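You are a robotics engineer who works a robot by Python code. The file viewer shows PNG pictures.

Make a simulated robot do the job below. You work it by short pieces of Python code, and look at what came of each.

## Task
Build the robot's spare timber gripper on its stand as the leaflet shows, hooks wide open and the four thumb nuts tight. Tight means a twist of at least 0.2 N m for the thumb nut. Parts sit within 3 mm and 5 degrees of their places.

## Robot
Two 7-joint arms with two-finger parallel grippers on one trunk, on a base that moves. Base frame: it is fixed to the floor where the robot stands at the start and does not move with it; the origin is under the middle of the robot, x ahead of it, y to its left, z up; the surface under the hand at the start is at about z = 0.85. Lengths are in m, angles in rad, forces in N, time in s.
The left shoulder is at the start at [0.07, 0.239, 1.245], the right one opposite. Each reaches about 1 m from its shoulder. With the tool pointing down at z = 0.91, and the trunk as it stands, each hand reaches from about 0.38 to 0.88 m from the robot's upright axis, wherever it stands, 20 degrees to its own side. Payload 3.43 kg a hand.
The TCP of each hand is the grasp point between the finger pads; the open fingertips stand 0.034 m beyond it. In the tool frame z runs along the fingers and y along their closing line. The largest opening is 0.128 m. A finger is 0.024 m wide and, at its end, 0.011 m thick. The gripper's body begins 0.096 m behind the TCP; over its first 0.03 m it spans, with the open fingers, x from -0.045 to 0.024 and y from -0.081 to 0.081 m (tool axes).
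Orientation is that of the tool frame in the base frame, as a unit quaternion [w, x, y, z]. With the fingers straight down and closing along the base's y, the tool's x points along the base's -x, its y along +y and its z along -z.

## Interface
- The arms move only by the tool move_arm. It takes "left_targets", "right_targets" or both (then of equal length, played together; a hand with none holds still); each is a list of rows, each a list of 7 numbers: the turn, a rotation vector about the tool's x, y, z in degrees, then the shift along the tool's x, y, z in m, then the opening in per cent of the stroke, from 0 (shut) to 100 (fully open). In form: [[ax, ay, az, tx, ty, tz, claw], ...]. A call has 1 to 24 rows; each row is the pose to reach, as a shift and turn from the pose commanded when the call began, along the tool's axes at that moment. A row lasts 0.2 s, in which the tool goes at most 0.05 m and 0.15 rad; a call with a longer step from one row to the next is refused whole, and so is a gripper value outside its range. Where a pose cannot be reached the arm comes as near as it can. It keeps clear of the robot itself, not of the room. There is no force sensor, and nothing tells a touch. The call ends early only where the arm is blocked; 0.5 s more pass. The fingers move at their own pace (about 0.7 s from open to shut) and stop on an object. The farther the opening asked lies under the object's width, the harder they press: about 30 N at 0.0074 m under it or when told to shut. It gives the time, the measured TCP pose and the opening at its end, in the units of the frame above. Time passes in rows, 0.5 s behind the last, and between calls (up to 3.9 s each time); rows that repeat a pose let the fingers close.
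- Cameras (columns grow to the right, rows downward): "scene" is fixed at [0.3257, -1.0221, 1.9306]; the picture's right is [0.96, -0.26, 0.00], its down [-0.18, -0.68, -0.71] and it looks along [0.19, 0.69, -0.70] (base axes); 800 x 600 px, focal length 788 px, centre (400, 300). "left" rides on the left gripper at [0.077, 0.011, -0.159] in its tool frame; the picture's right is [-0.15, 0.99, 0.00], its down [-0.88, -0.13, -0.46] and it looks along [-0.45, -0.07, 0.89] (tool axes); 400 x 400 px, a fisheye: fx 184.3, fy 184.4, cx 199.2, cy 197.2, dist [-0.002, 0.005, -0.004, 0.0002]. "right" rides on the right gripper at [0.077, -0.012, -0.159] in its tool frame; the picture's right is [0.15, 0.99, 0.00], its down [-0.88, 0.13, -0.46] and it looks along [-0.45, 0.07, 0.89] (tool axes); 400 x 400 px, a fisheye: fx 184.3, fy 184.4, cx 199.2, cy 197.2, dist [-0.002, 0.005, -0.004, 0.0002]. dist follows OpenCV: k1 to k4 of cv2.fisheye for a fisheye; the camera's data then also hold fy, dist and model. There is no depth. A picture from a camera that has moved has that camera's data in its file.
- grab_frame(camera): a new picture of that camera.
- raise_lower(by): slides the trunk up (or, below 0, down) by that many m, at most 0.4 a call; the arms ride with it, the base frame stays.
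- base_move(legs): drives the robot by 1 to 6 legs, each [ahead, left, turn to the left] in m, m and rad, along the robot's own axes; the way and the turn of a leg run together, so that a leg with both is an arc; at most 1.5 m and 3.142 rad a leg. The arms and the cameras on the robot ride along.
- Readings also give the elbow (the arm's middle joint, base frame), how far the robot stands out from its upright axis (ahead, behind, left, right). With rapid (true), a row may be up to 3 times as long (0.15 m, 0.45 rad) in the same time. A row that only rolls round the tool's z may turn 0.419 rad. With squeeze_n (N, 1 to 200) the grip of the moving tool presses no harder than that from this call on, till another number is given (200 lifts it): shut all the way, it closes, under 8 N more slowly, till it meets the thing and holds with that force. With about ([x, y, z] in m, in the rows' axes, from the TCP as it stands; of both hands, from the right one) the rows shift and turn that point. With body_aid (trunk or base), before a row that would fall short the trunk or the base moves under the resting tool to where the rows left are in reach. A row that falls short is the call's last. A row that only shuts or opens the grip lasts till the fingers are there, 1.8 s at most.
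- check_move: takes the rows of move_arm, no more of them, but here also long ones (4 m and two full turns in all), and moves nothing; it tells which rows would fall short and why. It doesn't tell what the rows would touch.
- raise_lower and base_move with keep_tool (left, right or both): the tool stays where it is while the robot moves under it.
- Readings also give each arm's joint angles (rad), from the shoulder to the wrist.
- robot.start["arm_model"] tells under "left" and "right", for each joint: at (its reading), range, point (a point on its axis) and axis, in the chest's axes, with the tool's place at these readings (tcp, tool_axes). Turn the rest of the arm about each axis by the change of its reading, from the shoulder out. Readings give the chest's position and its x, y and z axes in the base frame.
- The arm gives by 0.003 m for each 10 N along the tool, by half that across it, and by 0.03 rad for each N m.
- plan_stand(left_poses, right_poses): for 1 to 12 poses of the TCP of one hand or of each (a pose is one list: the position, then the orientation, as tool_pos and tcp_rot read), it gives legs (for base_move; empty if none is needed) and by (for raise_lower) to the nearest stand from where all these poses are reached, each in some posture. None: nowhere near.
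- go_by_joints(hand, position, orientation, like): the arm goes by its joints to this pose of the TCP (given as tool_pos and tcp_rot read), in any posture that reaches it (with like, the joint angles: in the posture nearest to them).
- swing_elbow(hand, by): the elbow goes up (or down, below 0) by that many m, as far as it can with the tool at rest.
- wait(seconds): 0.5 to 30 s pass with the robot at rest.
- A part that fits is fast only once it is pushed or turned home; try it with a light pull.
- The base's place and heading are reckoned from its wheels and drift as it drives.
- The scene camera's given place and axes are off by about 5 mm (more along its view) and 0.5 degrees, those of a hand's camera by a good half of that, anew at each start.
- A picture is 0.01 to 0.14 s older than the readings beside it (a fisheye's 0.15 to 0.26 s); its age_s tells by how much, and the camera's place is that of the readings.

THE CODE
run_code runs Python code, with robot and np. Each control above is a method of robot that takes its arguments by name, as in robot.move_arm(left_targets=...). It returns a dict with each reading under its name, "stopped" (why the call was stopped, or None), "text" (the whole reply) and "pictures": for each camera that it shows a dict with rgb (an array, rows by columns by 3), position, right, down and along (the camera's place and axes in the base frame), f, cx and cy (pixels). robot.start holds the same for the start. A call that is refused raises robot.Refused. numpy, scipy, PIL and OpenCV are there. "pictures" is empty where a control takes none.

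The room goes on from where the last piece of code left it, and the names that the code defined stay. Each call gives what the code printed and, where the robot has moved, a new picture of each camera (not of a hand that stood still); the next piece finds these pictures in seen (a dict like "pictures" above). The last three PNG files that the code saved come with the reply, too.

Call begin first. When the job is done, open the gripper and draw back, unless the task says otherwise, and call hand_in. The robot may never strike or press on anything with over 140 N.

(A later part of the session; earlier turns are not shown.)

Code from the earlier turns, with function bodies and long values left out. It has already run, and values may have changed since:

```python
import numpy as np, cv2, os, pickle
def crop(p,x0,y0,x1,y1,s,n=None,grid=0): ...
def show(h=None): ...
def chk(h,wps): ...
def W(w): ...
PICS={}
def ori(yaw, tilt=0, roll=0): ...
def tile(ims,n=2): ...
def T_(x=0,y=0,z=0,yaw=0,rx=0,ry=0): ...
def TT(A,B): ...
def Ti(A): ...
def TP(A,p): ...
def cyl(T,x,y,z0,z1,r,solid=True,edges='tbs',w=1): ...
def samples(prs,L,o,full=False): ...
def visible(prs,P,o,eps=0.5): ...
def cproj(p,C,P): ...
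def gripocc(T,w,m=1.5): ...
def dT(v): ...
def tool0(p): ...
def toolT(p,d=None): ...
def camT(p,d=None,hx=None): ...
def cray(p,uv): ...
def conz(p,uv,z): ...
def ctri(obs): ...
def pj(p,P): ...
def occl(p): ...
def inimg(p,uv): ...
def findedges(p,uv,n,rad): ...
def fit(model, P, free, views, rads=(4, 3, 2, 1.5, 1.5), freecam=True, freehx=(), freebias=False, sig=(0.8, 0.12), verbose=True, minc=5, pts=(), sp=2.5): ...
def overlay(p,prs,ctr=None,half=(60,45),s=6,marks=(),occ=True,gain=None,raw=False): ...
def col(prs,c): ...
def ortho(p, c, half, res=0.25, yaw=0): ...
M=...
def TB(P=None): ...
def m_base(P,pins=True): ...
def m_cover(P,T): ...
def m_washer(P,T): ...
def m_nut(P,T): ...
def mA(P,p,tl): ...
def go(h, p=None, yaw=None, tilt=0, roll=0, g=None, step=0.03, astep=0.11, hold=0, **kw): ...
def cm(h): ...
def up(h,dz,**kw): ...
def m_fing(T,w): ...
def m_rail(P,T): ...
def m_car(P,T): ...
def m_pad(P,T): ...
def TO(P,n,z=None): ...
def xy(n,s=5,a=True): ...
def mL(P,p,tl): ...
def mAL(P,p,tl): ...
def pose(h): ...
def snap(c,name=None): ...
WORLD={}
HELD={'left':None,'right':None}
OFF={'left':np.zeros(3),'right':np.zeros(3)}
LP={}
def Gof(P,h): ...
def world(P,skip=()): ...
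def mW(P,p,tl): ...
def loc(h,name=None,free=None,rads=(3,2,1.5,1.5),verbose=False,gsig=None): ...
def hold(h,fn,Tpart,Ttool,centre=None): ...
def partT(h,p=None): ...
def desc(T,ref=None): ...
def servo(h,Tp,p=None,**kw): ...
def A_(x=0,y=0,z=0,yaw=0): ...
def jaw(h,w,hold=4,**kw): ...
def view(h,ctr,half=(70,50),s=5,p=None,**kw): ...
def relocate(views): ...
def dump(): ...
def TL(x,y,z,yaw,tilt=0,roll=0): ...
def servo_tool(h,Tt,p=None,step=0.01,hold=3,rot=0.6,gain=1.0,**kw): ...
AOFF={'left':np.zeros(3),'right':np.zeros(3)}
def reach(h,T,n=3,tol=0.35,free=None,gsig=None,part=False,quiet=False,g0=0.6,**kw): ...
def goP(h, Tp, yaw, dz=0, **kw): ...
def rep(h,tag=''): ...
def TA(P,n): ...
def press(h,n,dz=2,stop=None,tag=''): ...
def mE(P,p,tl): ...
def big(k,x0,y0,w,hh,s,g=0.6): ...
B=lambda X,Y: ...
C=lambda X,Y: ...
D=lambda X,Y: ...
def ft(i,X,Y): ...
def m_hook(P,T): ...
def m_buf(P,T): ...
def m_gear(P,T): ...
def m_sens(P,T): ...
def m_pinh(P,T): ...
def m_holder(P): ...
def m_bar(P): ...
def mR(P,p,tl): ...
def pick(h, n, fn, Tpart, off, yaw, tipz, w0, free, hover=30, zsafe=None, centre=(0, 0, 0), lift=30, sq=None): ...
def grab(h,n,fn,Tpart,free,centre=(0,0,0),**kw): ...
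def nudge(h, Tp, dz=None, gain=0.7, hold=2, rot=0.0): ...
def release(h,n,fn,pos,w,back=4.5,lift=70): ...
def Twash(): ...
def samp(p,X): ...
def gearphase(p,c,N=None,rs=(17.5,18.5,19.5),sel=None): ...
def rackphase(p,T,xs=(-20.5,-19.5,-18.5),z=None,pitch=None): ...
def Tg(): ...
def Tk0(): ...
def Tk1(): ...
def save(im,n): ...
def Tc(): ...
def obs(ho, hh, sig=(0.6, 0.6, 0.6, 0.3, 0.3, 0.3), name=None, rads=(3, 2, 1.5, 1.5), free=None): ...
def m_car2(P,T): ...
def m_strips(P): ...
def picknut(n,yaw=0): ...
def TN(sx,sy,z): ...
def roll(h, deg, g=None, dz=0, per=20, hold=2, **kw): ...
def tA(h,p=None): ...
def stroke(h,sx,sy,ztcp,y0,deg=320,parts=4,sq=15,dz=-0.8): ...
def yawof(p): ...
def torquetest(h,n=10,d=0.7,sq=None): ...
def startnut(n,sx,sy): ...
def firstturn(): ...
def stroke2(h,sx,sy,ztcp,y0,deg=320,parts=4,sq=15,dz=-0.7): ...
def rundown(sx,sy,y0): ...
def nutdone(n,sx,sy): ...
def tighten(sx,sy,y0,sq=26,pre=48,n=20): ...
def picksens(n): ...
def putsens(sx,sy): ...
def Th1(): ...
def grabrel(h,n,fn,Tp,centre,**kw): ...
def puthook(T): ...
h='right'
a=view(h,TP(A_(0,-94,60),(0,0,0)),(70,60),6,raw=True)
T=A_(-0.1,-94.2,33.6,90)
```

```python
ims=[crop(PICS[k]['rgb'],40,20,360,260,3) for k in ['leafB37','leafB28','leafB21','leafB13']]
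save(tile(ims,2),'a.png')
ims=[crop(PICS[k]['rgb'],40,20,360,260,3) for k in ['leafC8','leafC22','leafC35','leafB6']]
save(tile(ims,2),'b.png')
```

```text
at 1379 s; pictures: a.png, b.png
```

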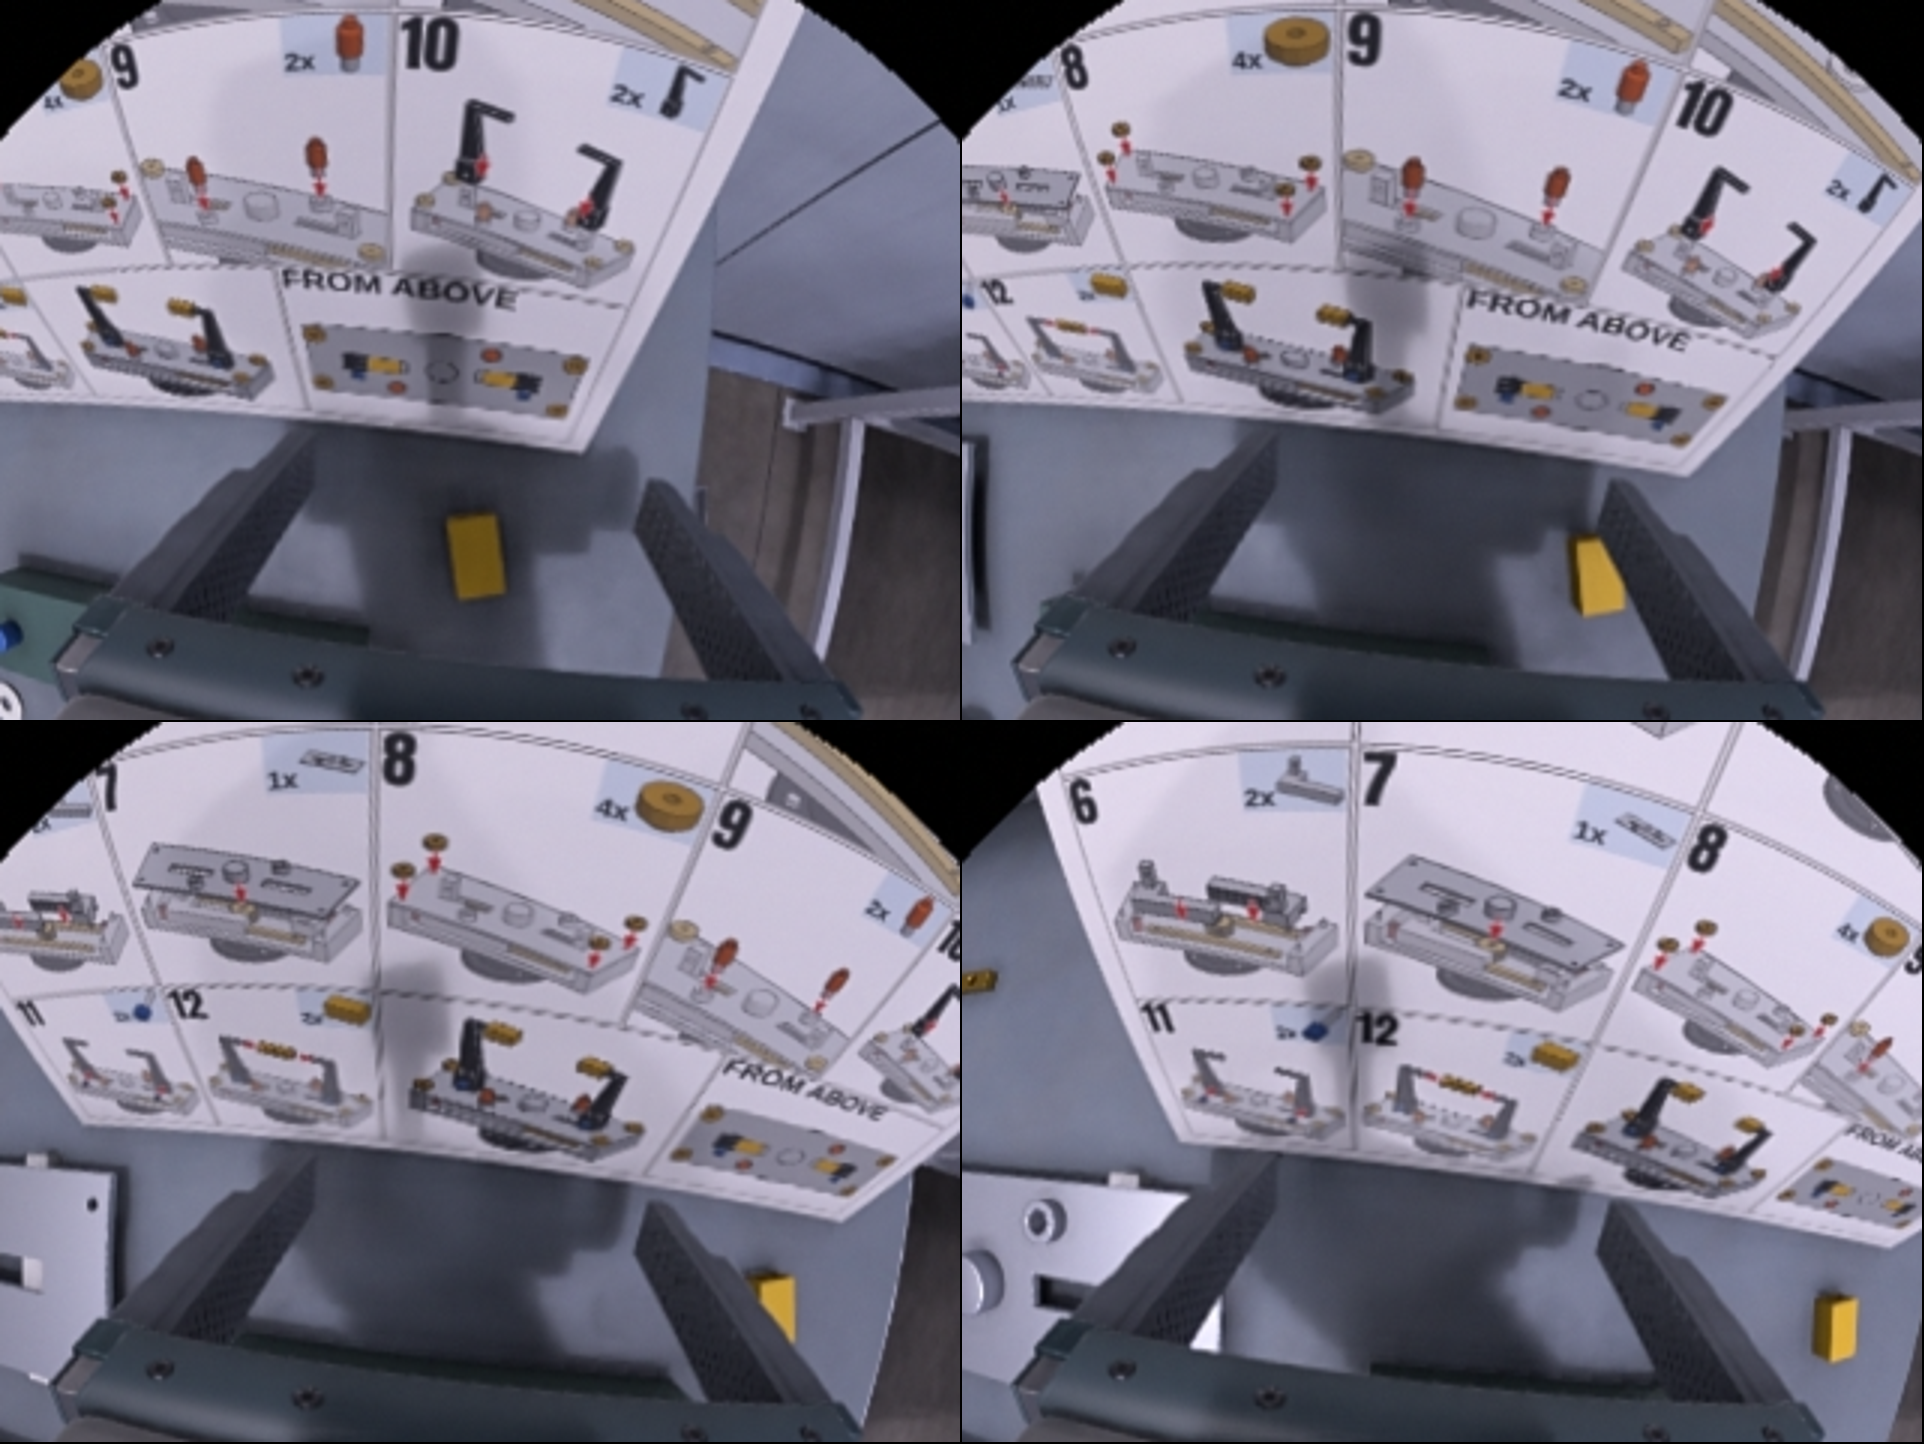

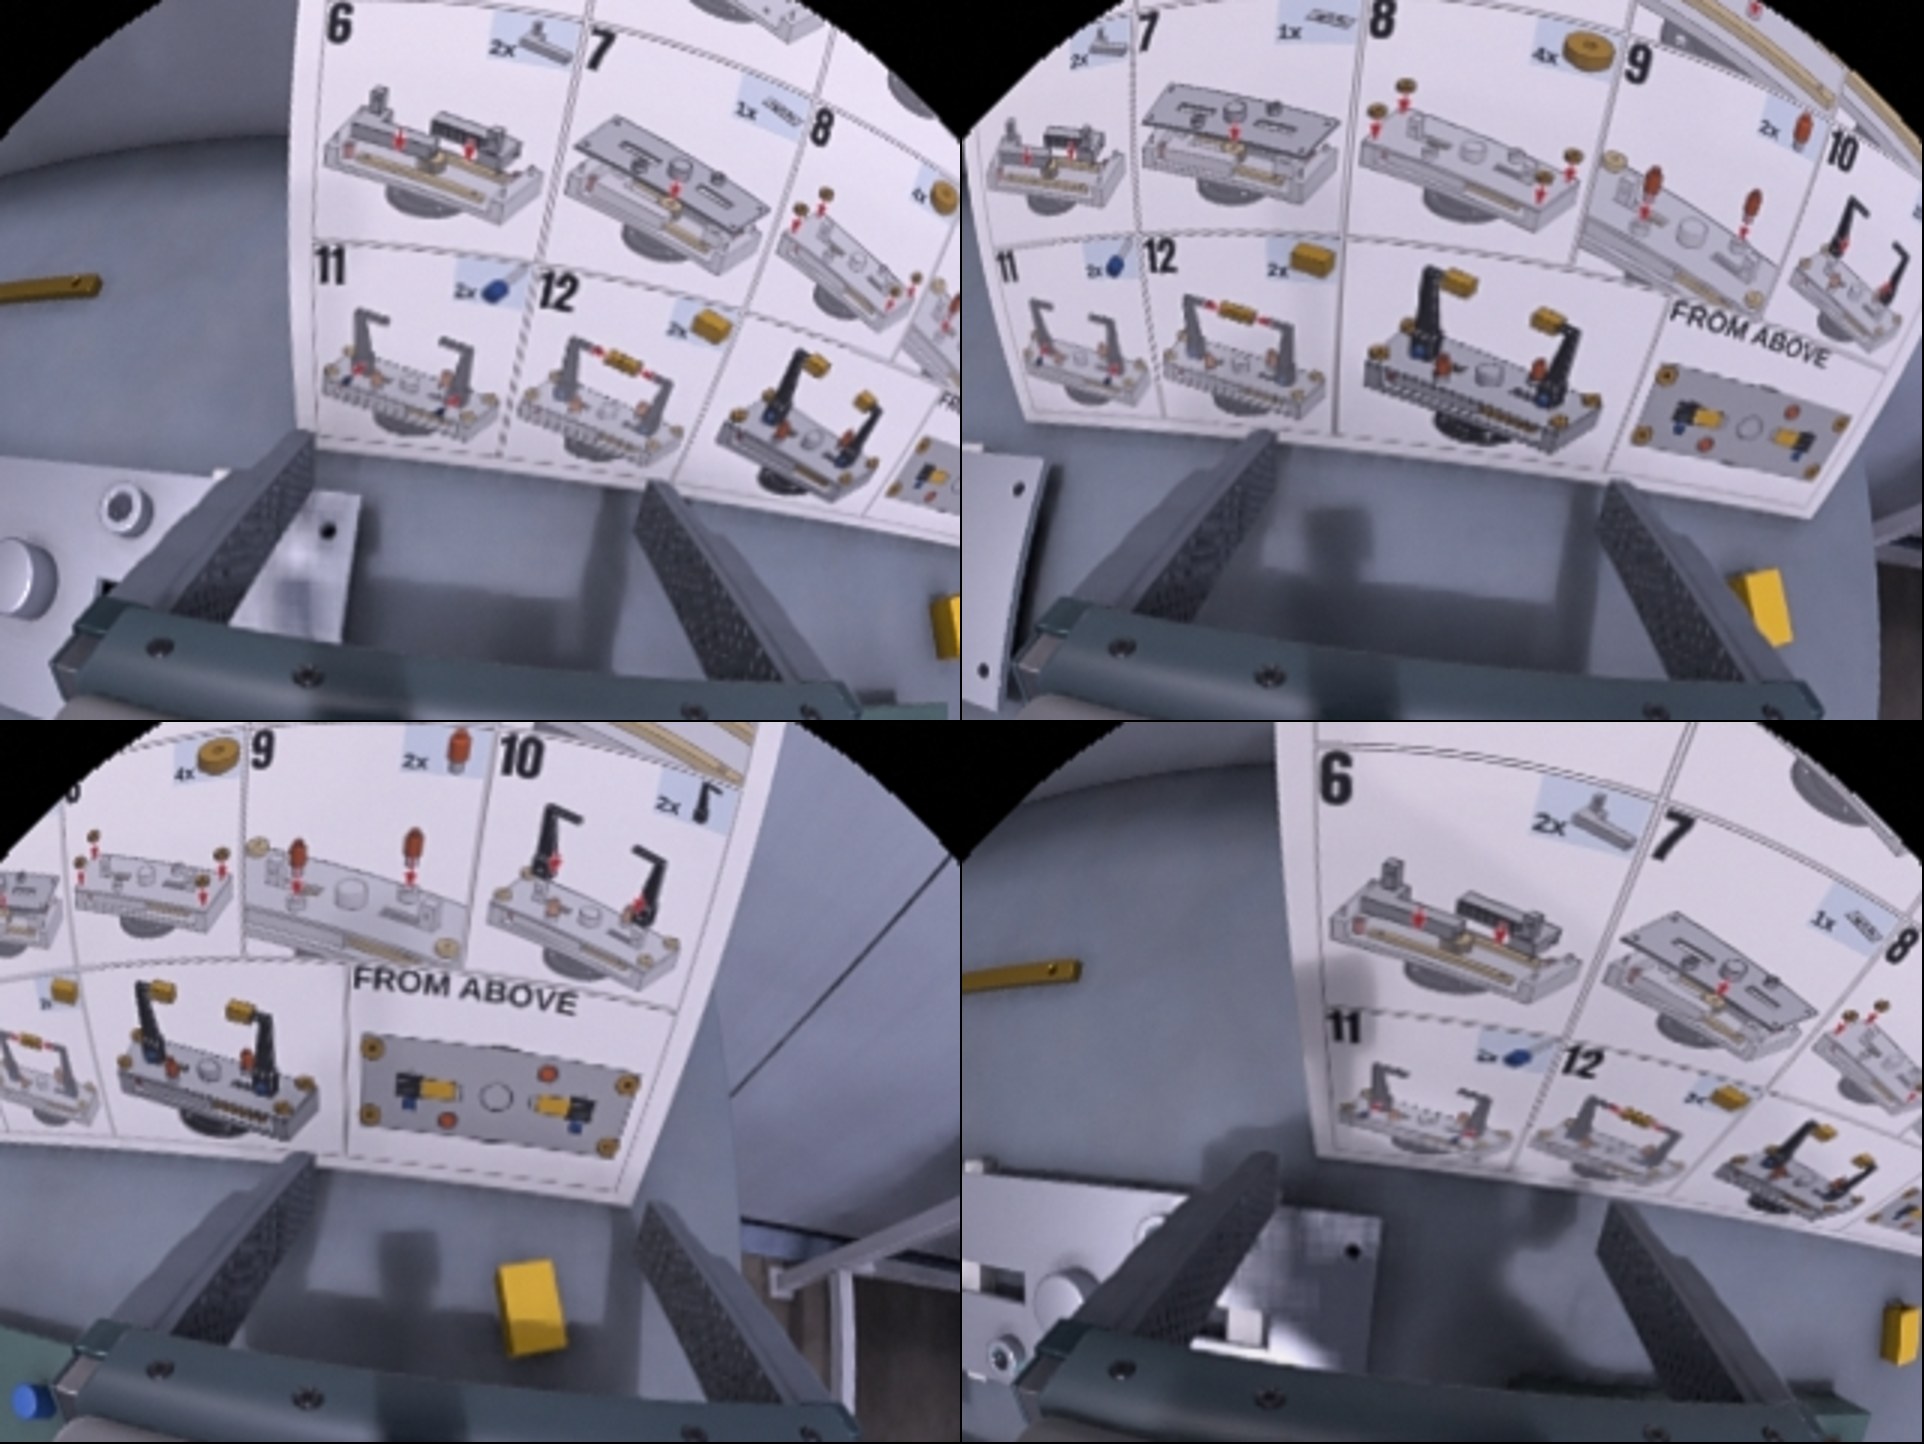

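```python
def PA(x,y,z): return TP(TB(),np.array([x,y,z],float))
for th in (35,45):
  for y in (-94,94):
    for x in (-90,-40):
        t=chk(h,[(PA(x,y,200)/1000,ori(5.5,th)),(PA(x,y,75)/1000,ori(5.5,th))])
        print(th,y,x,t[:400].replace('\n',' | '))
save(crop(PICS['K0']['rgb'],290,75,400,135,12),'a.png')
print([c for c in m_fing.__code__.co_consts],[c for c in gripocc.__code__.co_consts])
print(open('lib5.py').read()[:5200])
```

```text
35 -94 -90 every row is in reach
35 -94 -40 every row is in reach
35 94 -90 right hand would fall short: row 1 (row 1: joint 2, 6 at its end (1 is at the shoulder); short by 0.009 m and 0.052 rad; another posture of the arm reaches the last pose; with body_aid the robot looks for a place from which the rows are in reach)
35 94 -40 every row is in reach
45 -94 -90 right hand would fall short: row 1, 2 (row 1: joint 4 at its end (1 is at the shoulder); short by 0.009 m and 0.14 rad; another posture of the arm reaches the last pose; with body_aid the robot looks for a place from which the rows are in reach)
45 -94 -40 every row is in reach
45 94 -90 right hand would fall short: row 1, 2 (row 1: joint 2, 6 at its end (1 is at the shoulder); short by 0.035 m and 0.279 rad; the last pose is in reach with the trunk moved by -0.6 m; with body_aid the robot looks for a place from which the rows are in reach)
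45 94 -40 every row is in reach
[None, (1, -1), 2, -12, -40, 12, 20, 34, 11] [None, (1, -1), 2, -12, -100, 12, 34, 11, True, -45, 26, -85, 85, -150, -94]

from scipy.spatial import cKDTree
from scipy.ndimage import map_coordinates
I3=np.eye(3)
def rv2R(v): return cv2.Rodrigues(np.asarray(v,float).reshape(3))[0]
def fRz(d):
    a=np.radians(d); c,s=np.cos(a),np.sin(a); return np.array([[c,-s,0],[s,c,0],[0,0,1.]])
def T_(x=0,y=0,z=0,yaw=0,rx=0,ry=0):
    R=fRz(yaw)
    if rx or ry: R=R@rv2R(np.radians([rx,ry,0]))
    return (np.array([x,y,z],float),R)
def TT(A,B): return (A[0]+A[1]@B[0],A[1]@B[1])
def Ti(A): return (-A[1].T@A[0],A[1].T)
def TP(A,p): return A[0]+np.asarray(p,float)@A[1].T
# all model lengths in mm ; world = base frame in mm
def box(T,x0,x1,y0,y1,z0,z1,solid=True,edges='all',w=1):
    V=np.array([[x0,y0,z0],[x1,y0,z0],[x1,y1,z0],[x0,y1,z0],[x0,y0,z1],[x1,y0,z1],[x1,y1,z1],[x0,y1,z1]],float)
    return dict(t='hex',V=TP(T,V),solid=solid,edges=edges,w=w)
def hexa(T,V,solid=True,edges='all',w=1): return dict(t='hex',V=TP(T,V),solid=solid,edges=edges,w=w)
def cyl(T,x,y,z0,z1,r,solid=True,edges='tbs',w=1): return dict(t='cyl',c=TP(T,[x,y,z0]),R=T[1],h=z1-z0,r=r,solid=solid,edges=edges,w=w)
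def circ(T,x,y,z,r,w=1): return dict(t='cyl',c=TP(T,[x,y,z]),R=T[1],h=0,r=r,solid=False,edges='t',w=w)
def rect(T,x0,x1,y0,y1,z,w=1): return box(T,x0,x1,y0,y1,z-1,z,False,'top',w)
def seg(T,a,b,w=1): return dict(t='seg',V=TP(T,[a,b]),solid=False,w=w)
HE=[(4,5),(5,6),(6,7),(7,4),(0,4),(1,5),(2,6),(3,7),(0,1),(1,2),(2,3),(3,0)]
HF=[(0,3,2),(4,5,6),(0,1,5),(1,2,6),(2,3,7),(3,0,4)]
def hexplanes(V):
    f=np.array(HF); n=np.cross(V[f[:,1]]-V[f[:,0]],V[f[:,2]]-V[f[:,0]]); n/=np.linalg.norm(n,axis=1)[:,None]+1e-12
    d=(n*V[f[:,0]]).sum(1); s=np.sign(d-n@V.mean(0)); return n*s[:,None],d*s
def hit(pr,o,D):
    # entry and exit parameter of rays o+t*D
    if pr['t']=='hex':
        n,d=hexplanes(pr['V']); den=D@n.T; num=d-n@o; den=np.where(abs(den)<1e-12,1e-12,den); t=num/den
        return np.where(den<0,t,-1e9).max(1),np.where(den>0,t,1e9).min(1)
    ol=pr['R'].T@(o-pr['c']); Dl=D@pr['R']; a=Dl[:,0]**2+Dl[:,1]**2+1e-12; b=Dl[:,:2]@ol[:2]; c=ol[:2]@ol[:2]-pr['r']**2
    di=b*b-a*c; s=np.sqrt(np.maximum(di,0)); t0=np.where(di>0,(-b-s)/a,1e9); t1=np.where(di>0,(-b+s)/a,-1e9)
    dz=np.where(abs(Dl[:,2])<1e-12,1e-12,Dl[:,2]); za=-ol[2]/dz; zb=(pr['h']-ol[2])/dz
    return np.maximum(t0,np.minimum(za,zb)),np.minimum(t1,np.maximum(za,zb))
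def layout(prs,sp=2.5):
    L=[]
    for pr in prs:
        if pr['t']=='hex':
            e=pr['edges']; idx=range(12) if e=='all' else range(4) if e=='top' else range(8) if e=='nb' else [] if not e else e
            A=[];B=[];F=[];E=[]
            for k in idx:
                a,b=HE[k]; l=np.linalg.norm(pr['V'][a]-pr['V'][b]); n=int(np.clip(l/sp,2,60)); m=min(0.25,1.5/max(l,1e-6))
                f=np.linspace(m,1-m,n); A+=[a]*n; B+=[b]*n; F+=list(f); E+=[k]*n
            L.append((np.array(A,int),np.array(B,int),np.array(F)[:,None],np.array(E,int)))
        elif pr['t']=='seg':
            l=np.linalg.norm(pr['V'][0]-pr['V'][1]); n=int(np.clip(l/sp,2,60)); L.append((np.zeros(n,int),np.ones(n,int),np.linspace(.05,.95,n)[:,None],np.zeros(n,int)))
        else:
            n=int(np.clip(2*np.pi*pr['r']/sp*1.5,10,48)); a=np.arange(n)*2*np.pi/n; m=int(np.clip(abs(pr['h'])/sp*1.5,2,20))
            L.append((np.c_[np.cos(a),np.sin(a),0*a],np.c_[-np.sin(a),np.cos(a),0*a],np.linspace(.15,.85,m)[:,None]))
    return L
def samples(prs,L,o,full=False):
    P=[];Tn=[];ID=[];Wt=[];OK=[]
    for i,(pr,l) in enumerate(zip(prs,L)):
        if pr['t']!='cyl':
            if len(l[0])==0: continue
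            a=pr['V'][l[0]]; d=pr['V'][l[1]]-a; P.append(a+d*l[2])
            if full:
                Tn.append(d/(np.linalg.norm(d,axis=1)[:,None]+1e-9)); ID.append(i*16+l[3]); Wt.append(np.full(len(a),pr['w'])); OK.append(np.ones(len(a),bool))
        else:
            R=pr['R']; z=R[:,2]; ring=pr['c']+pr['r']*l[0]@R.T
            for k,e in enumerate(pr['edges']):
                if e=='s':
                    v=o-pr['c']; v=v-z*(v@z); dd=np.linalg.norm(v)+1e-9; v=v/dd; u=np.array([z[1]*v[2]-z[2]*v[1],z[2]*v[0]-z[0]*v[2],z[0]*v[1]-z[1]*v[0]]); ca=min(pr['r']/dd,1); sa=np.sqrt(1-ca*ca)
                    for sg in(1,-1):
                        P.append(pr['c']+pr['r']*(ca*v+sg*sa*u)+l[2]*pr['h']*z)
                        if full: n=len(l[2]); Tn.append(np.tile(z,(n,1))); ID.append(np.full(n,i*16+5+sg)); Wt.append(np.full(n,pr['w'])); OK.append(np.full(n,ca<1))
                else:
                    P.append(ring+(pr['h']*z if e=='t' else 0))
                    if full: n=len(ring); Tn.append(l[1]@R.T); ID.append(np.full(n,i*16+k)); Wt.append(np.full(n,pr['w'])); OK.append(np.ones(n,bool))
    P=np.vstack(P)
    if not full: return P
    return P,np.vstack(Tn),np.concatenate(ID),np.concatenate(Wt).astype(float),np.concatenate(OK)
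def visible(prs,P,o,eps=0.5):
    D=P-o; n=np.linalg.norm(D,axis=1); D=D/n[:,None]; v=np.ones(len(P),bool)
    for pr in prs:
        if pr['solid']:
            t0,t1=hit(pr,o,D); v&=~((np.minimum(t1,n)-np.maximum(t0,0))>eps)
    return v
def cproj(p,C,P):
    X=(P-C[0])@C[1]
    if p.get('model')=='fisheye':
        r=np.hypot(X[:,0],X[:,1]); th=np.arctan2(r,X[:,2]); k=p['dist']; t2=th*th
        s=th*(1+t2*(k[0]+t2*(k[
at 1379 s; pictures: scene, a.png
```

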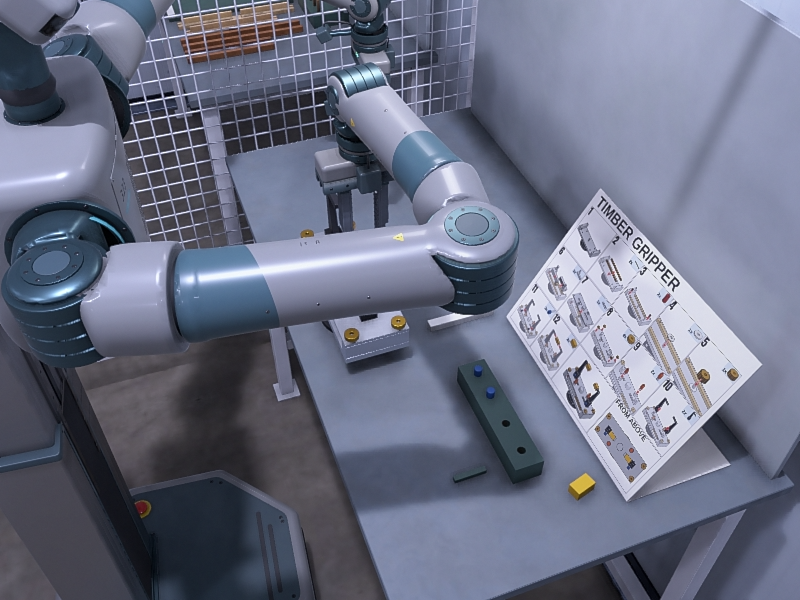

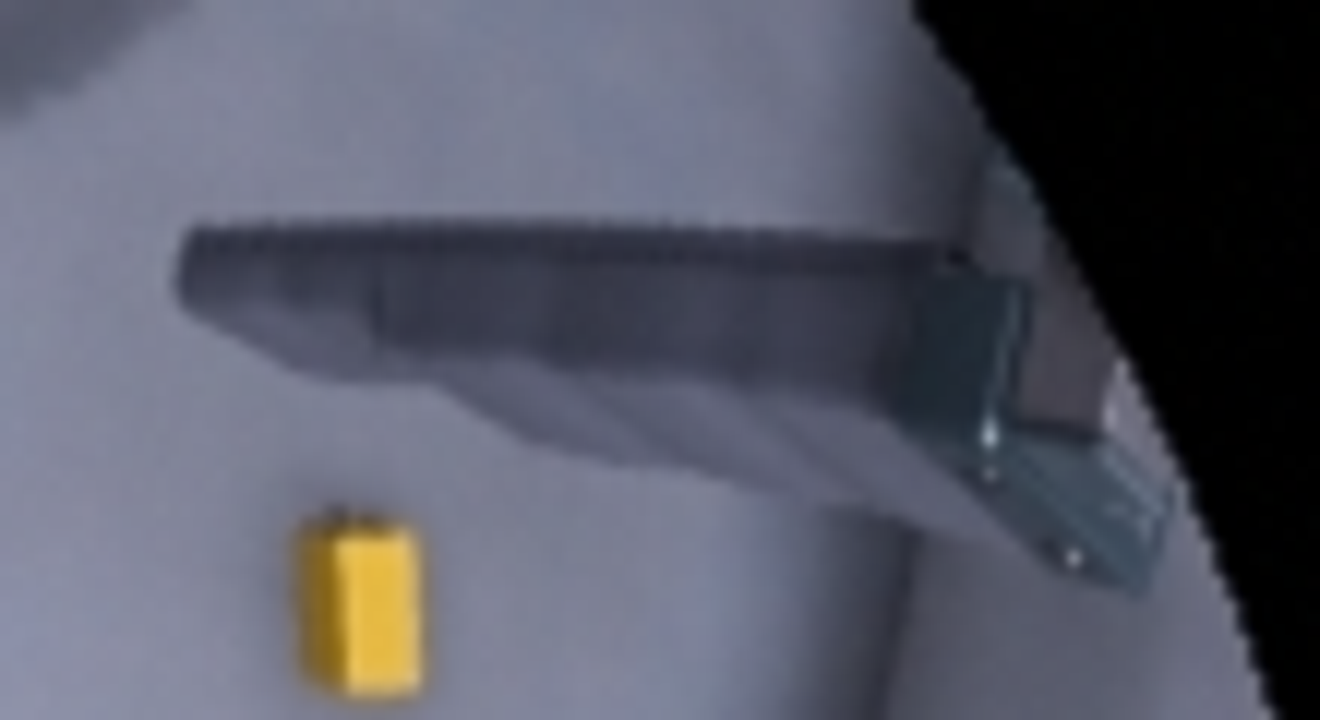

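```python
go(h,PA(-85,-110,235),-84.5,g=W(0.03))
go(h,PA(-85,-100,215),5.5)
show(h)
go(h,PA(-85,-94,140),5.5,tilt=35,step=0.02)
show(h)
p=loc(h,'P0'); print(p['dev'],p['adev'])
go(h,PA(-70,-94,90),5.5,tilt=35,step=0.015,hold=3)
show(h)
p=loc(h,'P1'); print(p['dev'],p['adev'])
save(view(h,PA(-14.5,-94,51),(45,45),10,raw=True,gain=0.6),'a.png')
```

```text
right [ 0.4264 -0.0876  1.1154] rpy [-0.23  0.01  5.59] w 0.03 q [1.548, 0.164, -1.496, 2.251, -1.546, 1.644, -1.154] elb [0.5562, -0.3946, 1.33] stop None t 1384.0
right [ 0.4226 -0.0814  1.0421] rpy [ -0.2  -34.94   5.56] w 0.03 q [1.646, -0.145, -2.012, 2.484, -2.218, 1.765, -0.55] elb [0.5465, -0.2683, 1.3549] stop None t 1385.7
[-3.7759  1.6503  0.0642] [-0.0977  0.1788 -0.1045]
right [ 0.4403 -0.0799  0.9923] rpy [ -0.06 -34.94   5.52] w 0.03 q [1.574, -0.126, -2.136, 2.402, -2.354, 1.707, -0.585] elb [0.5519, -0.2756, 1.3226] stop None t 1387.2
[-1.7301 -0.3377 -0.5906] [-0.2038  0.0228  0.0037]
at 1387 s; pictures: scene, right, a.png
```

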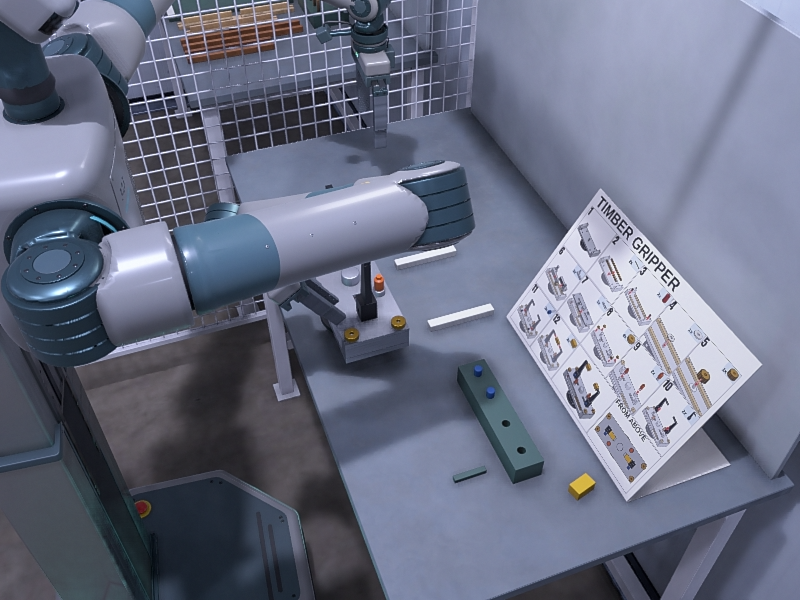

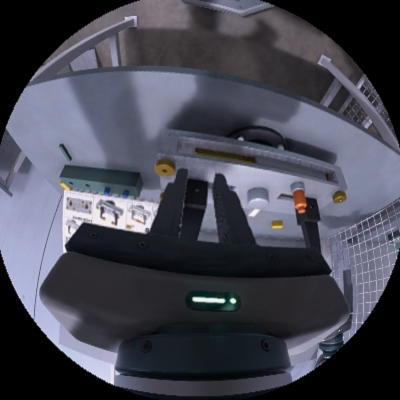

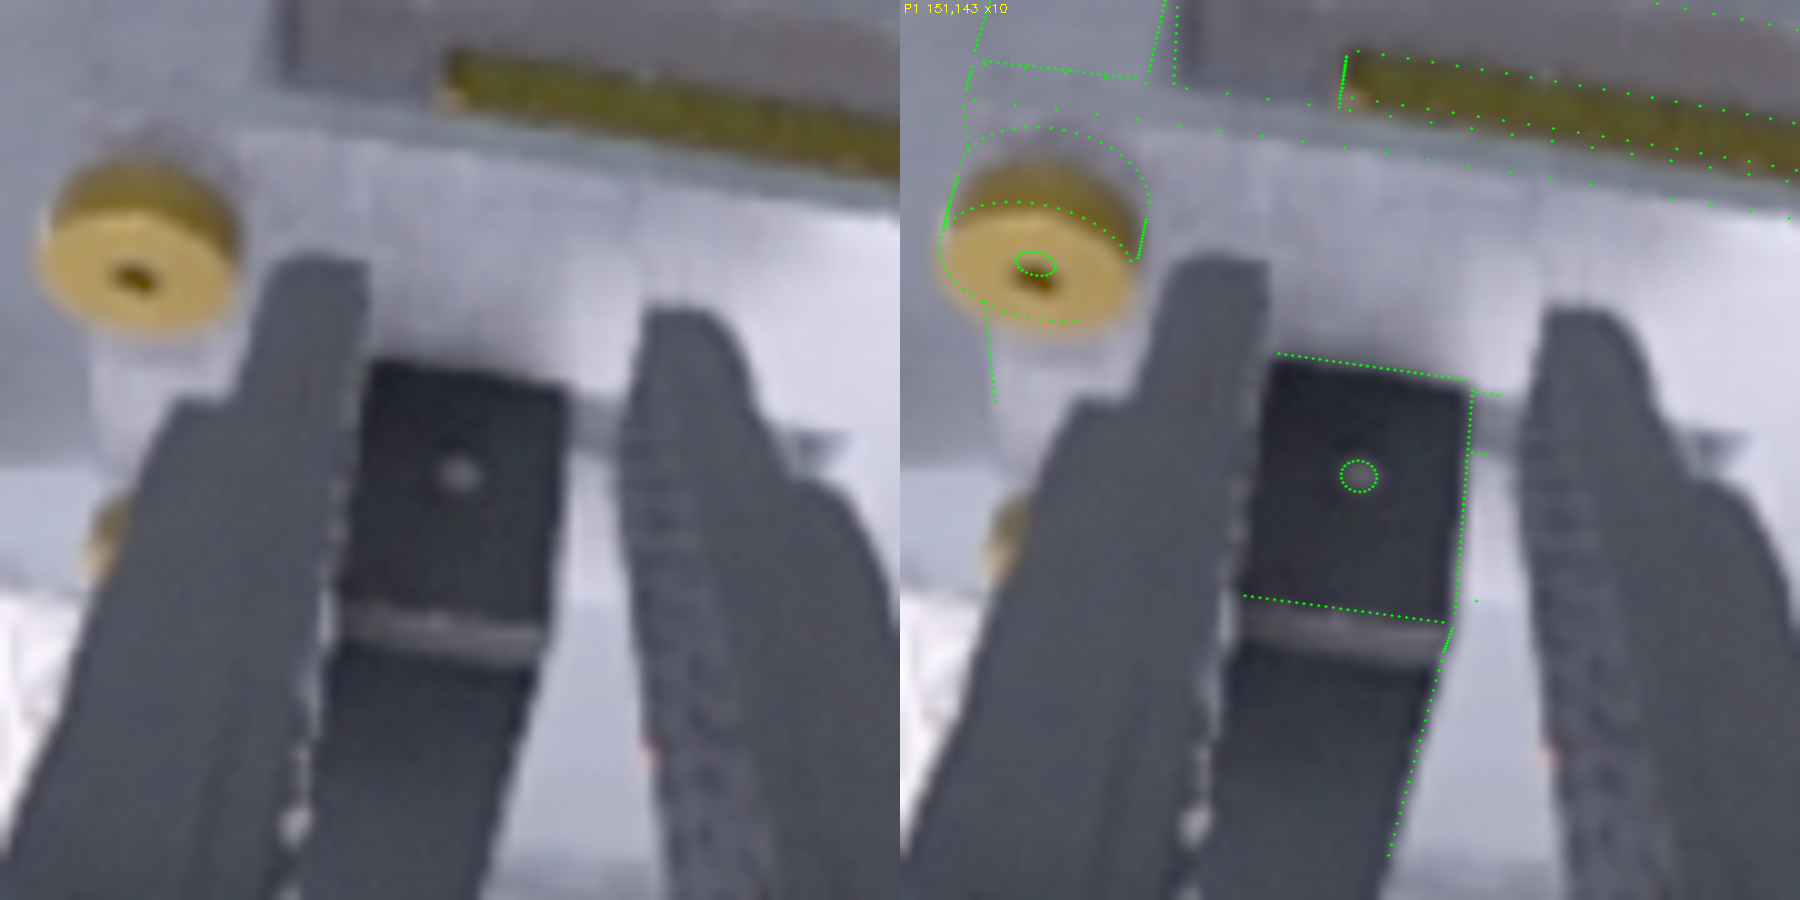

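```python
for yaw,pos in ((45,(-40,-195,62)),(60,(-20,-200,62)),(80,(0,-200,62))):
    print(yaw,chk(h,[(PA(-85,-94,140)/1000,ori(5.5,35)),(PA(-85,-200,140)/1000,ori(yaw/2,35)),(PA(*pos)/1000+[0,0,0.06],ori(yaw,50)),(PA(*pos)/1000,ori(yaw,65))])[:400])
p=PICS['P1']
ims=[overlay(p,None,PA(-42,s*138.8,40),(22,18),16,gain=0.7) for s in(-1,1)]
p=PICS['P0']
ims+=[overlay(p,None,PA(-42,s*138.8,40),(22,18),16,gain=0.7) for s in(-1,1)]
save(tile(ims,2),'a.png')
```

```text
45 right hand would fall short: row 2, 3, 4 (row 2: joint 4 at its end (1 is at the shoulder); short by 0.093 m and 0.262 rad; another posture of the arm reaches the last pose; with body_aid the robot looks for a place from which the rows are in reach)
60 right hand would fall short: row 2, 3, 4 (row 2: joint 4 at its end (1 is at the shoulder); short by 0.094 m and 0.384 rad; another posture of the arm reaches the last pose; with body_aid the robot looks for a place from which the rows are in reach)
80 right hand would fall short: row 2, 3, 4 (row 2: joint 4 at its end (1 is at the shoulder); short by 0.096 m and 0.559 rad; another posture of the arm reaches the last pose; with body_aid the robot looks for a place from which the rows are in reach)
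at 1387 s; pictures: scene, a.png
```

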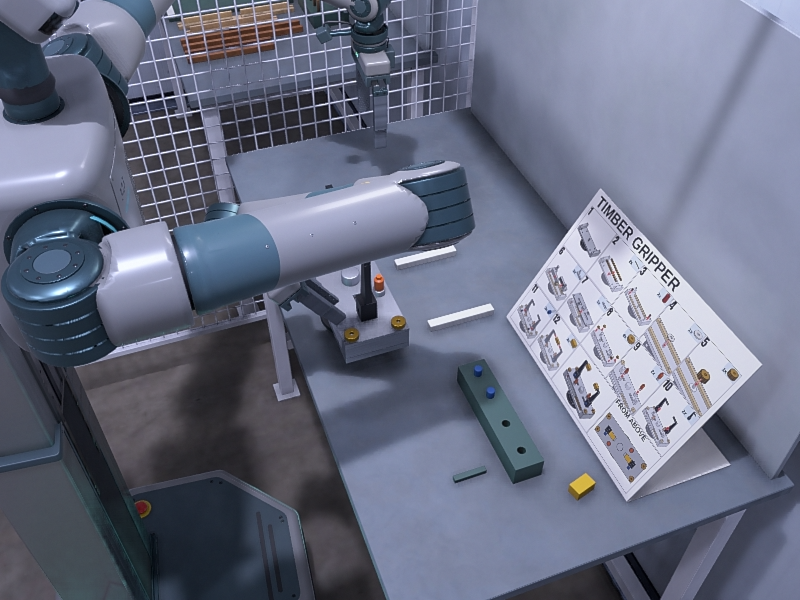

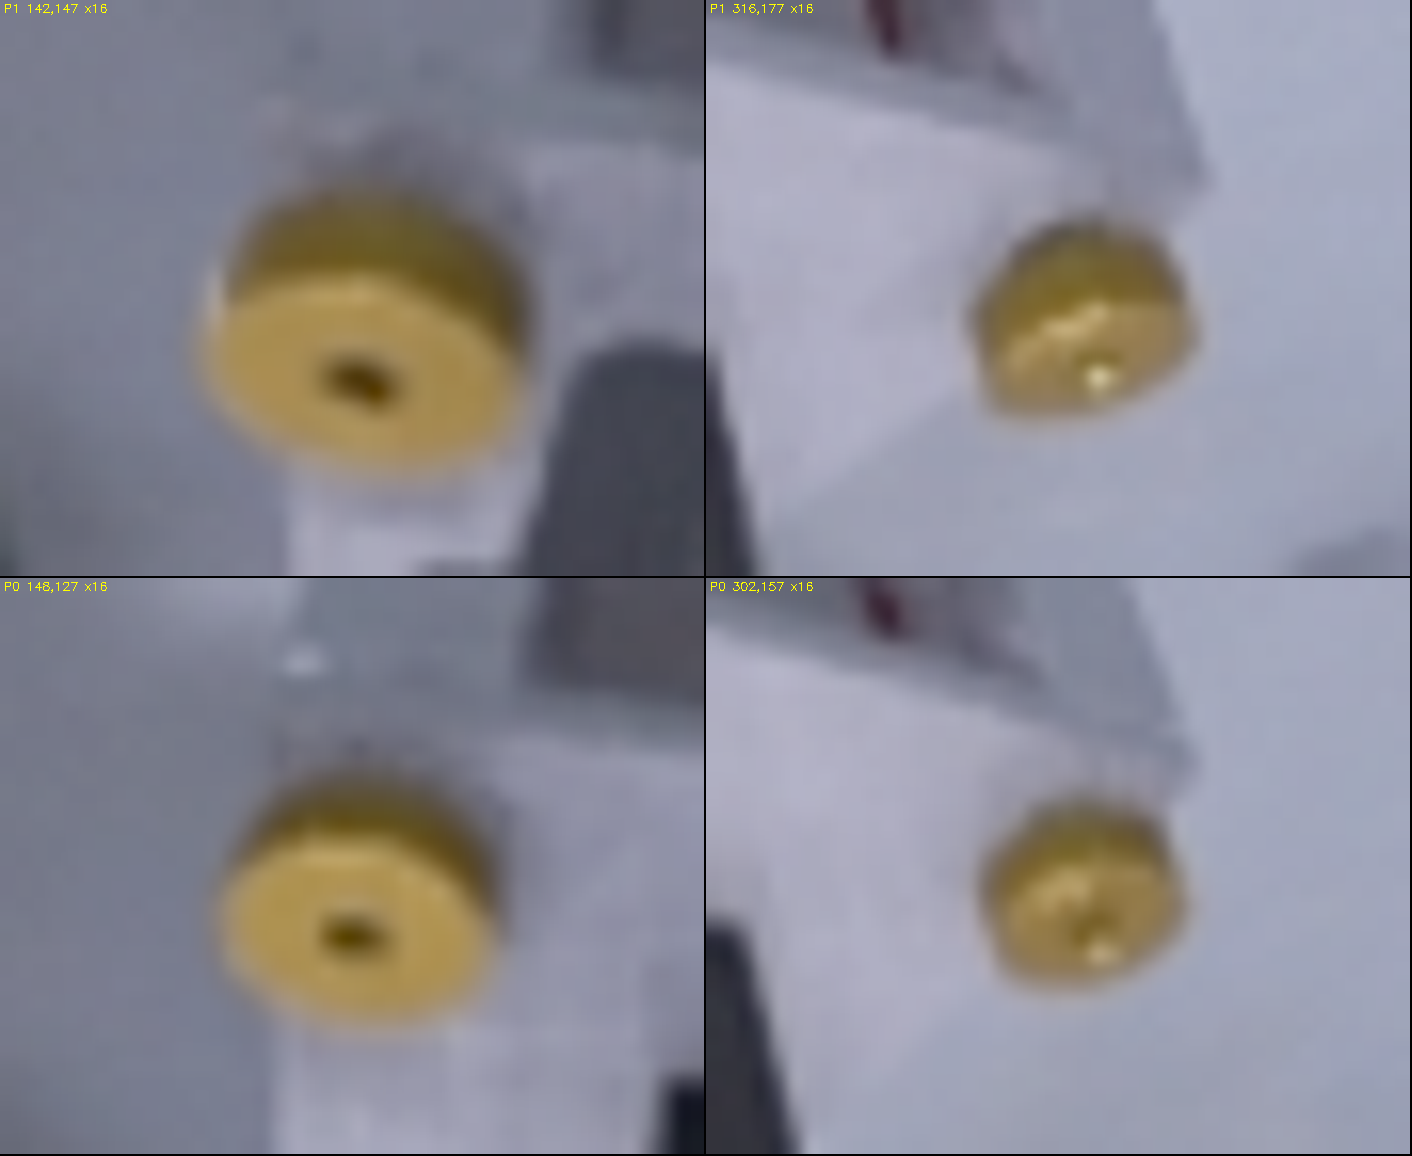

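```python
P=dict(M,za0=36.5,za1=46.,zb0=36.5,zb1=46.,nr=12.3)
def mN(P,p,tl):
    T=TB(P)
    return world(P,skip=('n1','n2'))+[cyl(T,-42,-138.8,P['za0'],P['za1'],P['nr']),cyl(T,-42,138.8,P['zb0'],P['zb1'],P['nr'])]
fit(mN,P,dict(za0=3,za1=2,zb0=3,zb1=2,nr=.5,cvz=1),[PICS['P0'],PICS['P1']],rads=(2.5,2,1.5,1.5),sp=2)
ims=[overlay(PICS[k],mN(P,PICS[k],None),PA(-42,s*138.8,36),(26,22),14,gain=0.7) for k in('P1','P0') for s in(-1,1)]
save(tile(ims,2),'a.png')
# nuts on the table in older pictures
cand=[]
for k,p in PICS.items():
    if p.get('cam') in('left','right') and 'tool' in p and not k.startswith('leaf'):
        C=camT(p)[0]
        for X in ([526,249,856],[510,325,856]):
            d=C-np.array(X); cand.append((round(np.degrees(np.arctan2(d[2],np.hypot(*d[:2])))),round(np.linalg.norm(d)),k,X,np.round(pj(p,X)[0])))
for c in sorted(cand,key=lambda c:c[0])[:24]: print(c)
```

```text
za0=38.64(0.35) za1=46.71(0.22) zb0=37.45(0.47) zb1=46.44(0.28) nr=12.53(0.15) cvz=33.56(0.13) | [(2180, 0.21), (1855, 0.21)]
(16, 461, 'H1', [510, 325, 856], array([415., 150.]))
(18, 392, 'E2', [510, 325, 856], array([374., 153.]))
(18, 878, 'G0', [510, 325, 856], array([423., 196.]))
(18, 397, 'H1', [526, 249, 856], array([398., 137.]))
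(19, 375, 'E1', [510, 325, 856], array([391., 149.]))
(19, 805, 'G0', [526, 249, 856], array([418., 196.]))
(20, 807, 'F5', [510, 325, 856], array([438., 154.]))
(20, 476, 'H0', [510, 325, 856], array([414., 146.]))
(21, 338, 'E2', [526, 249, 856], array([346., 142.]))
(22, 824, 'Rs1', [510, 325, 856], array([420., 157.]))
(22, 788, 'F2', [510, 325, 856], array([-11., 144.]))
(22, 735, 'F5', [526, 249, 856], array([432., 151.]))
(22, 855, 'F6', [510, 325, 856], array([355., 237.]))
(23, 317, 'E1', [526, 249, 856], array([364., 136.]))
(23, 412, 'H0', [526, 249, 856], array([397., 134.]))
(23, 330, 'H2', [510, 325, 856], array([379., 119.]))
(23, 610, 'K2', [510, 325, 856], array([-23., 127.]))
(24, 752, 'Rs1', [526, 249, 856], array([413., 155.]))
(24, 786, 'F6', [526, 249, 856], array([348., 233.]))
(24, 537, 'P1', [510, 325, 856], array([350., 189.]))
(25, 830, 'Rs0', [510, 325, 856], array([403., 182.]))
(25, 717, 'F2', [526, 249, 856], array([ -3., 141.]))
(26, 704, 'F1', [510, 325, 856], array([ 231., -115.]))
(26, 696, 'F4', [510, 325, 856], array([377.,   3.]))
at 1387 s; pictures: a.png
```

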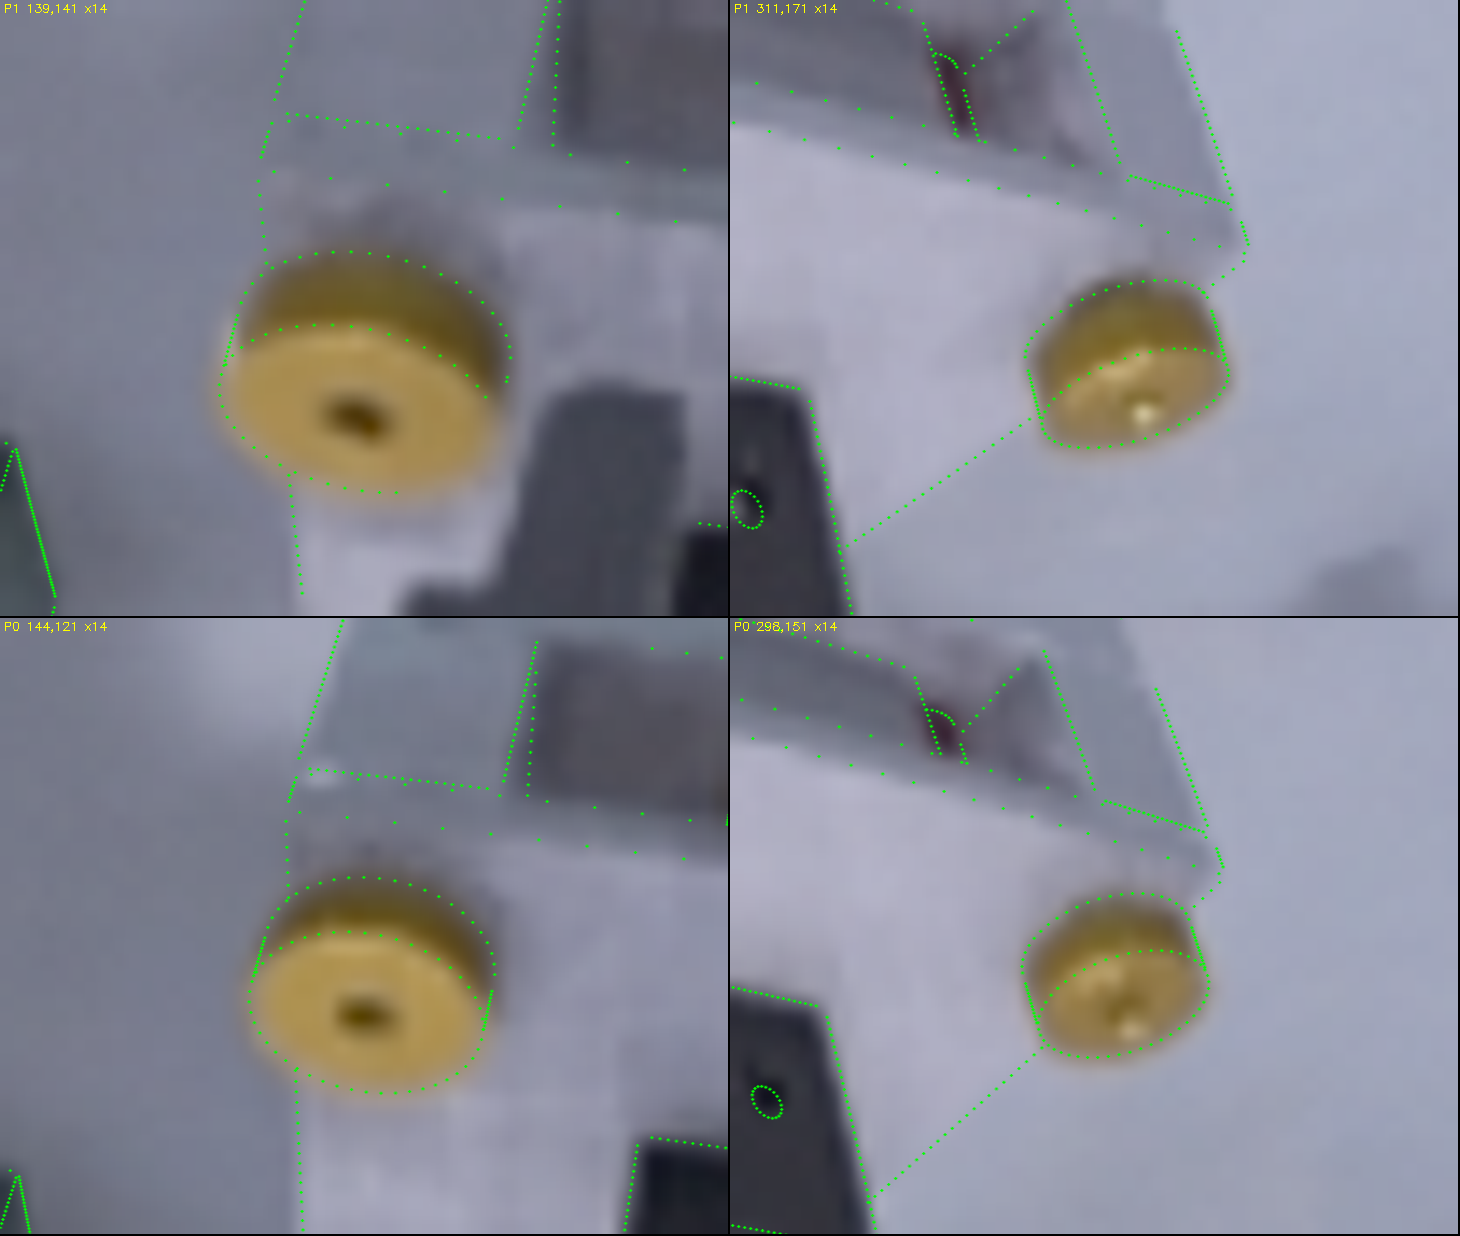

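```python
ims=[]
for k,X in (('E2',[526,249,856]),('E1',[526,249,856]),('E2',[510,325,856]),('H2',[510,325,856])):
    p=PICS[k]; print(k,p['cam'])
    ims.append(overlay(p,None,np.array(X,float),(22,18),16,gain=0.7))
save(tile(ims,2),'a.png')
ims=[crop(PICS['leafB21']['rgb'],235,25,290,70,16),crop(PICS['leafB28']['rgb'],120,15,175,60,16)]
save(tile(ims,2),'b.png')
```

```text
E2 right
E1 right
E2 right
H2 right
at 1387 s; pictures: a.png, b.png
```

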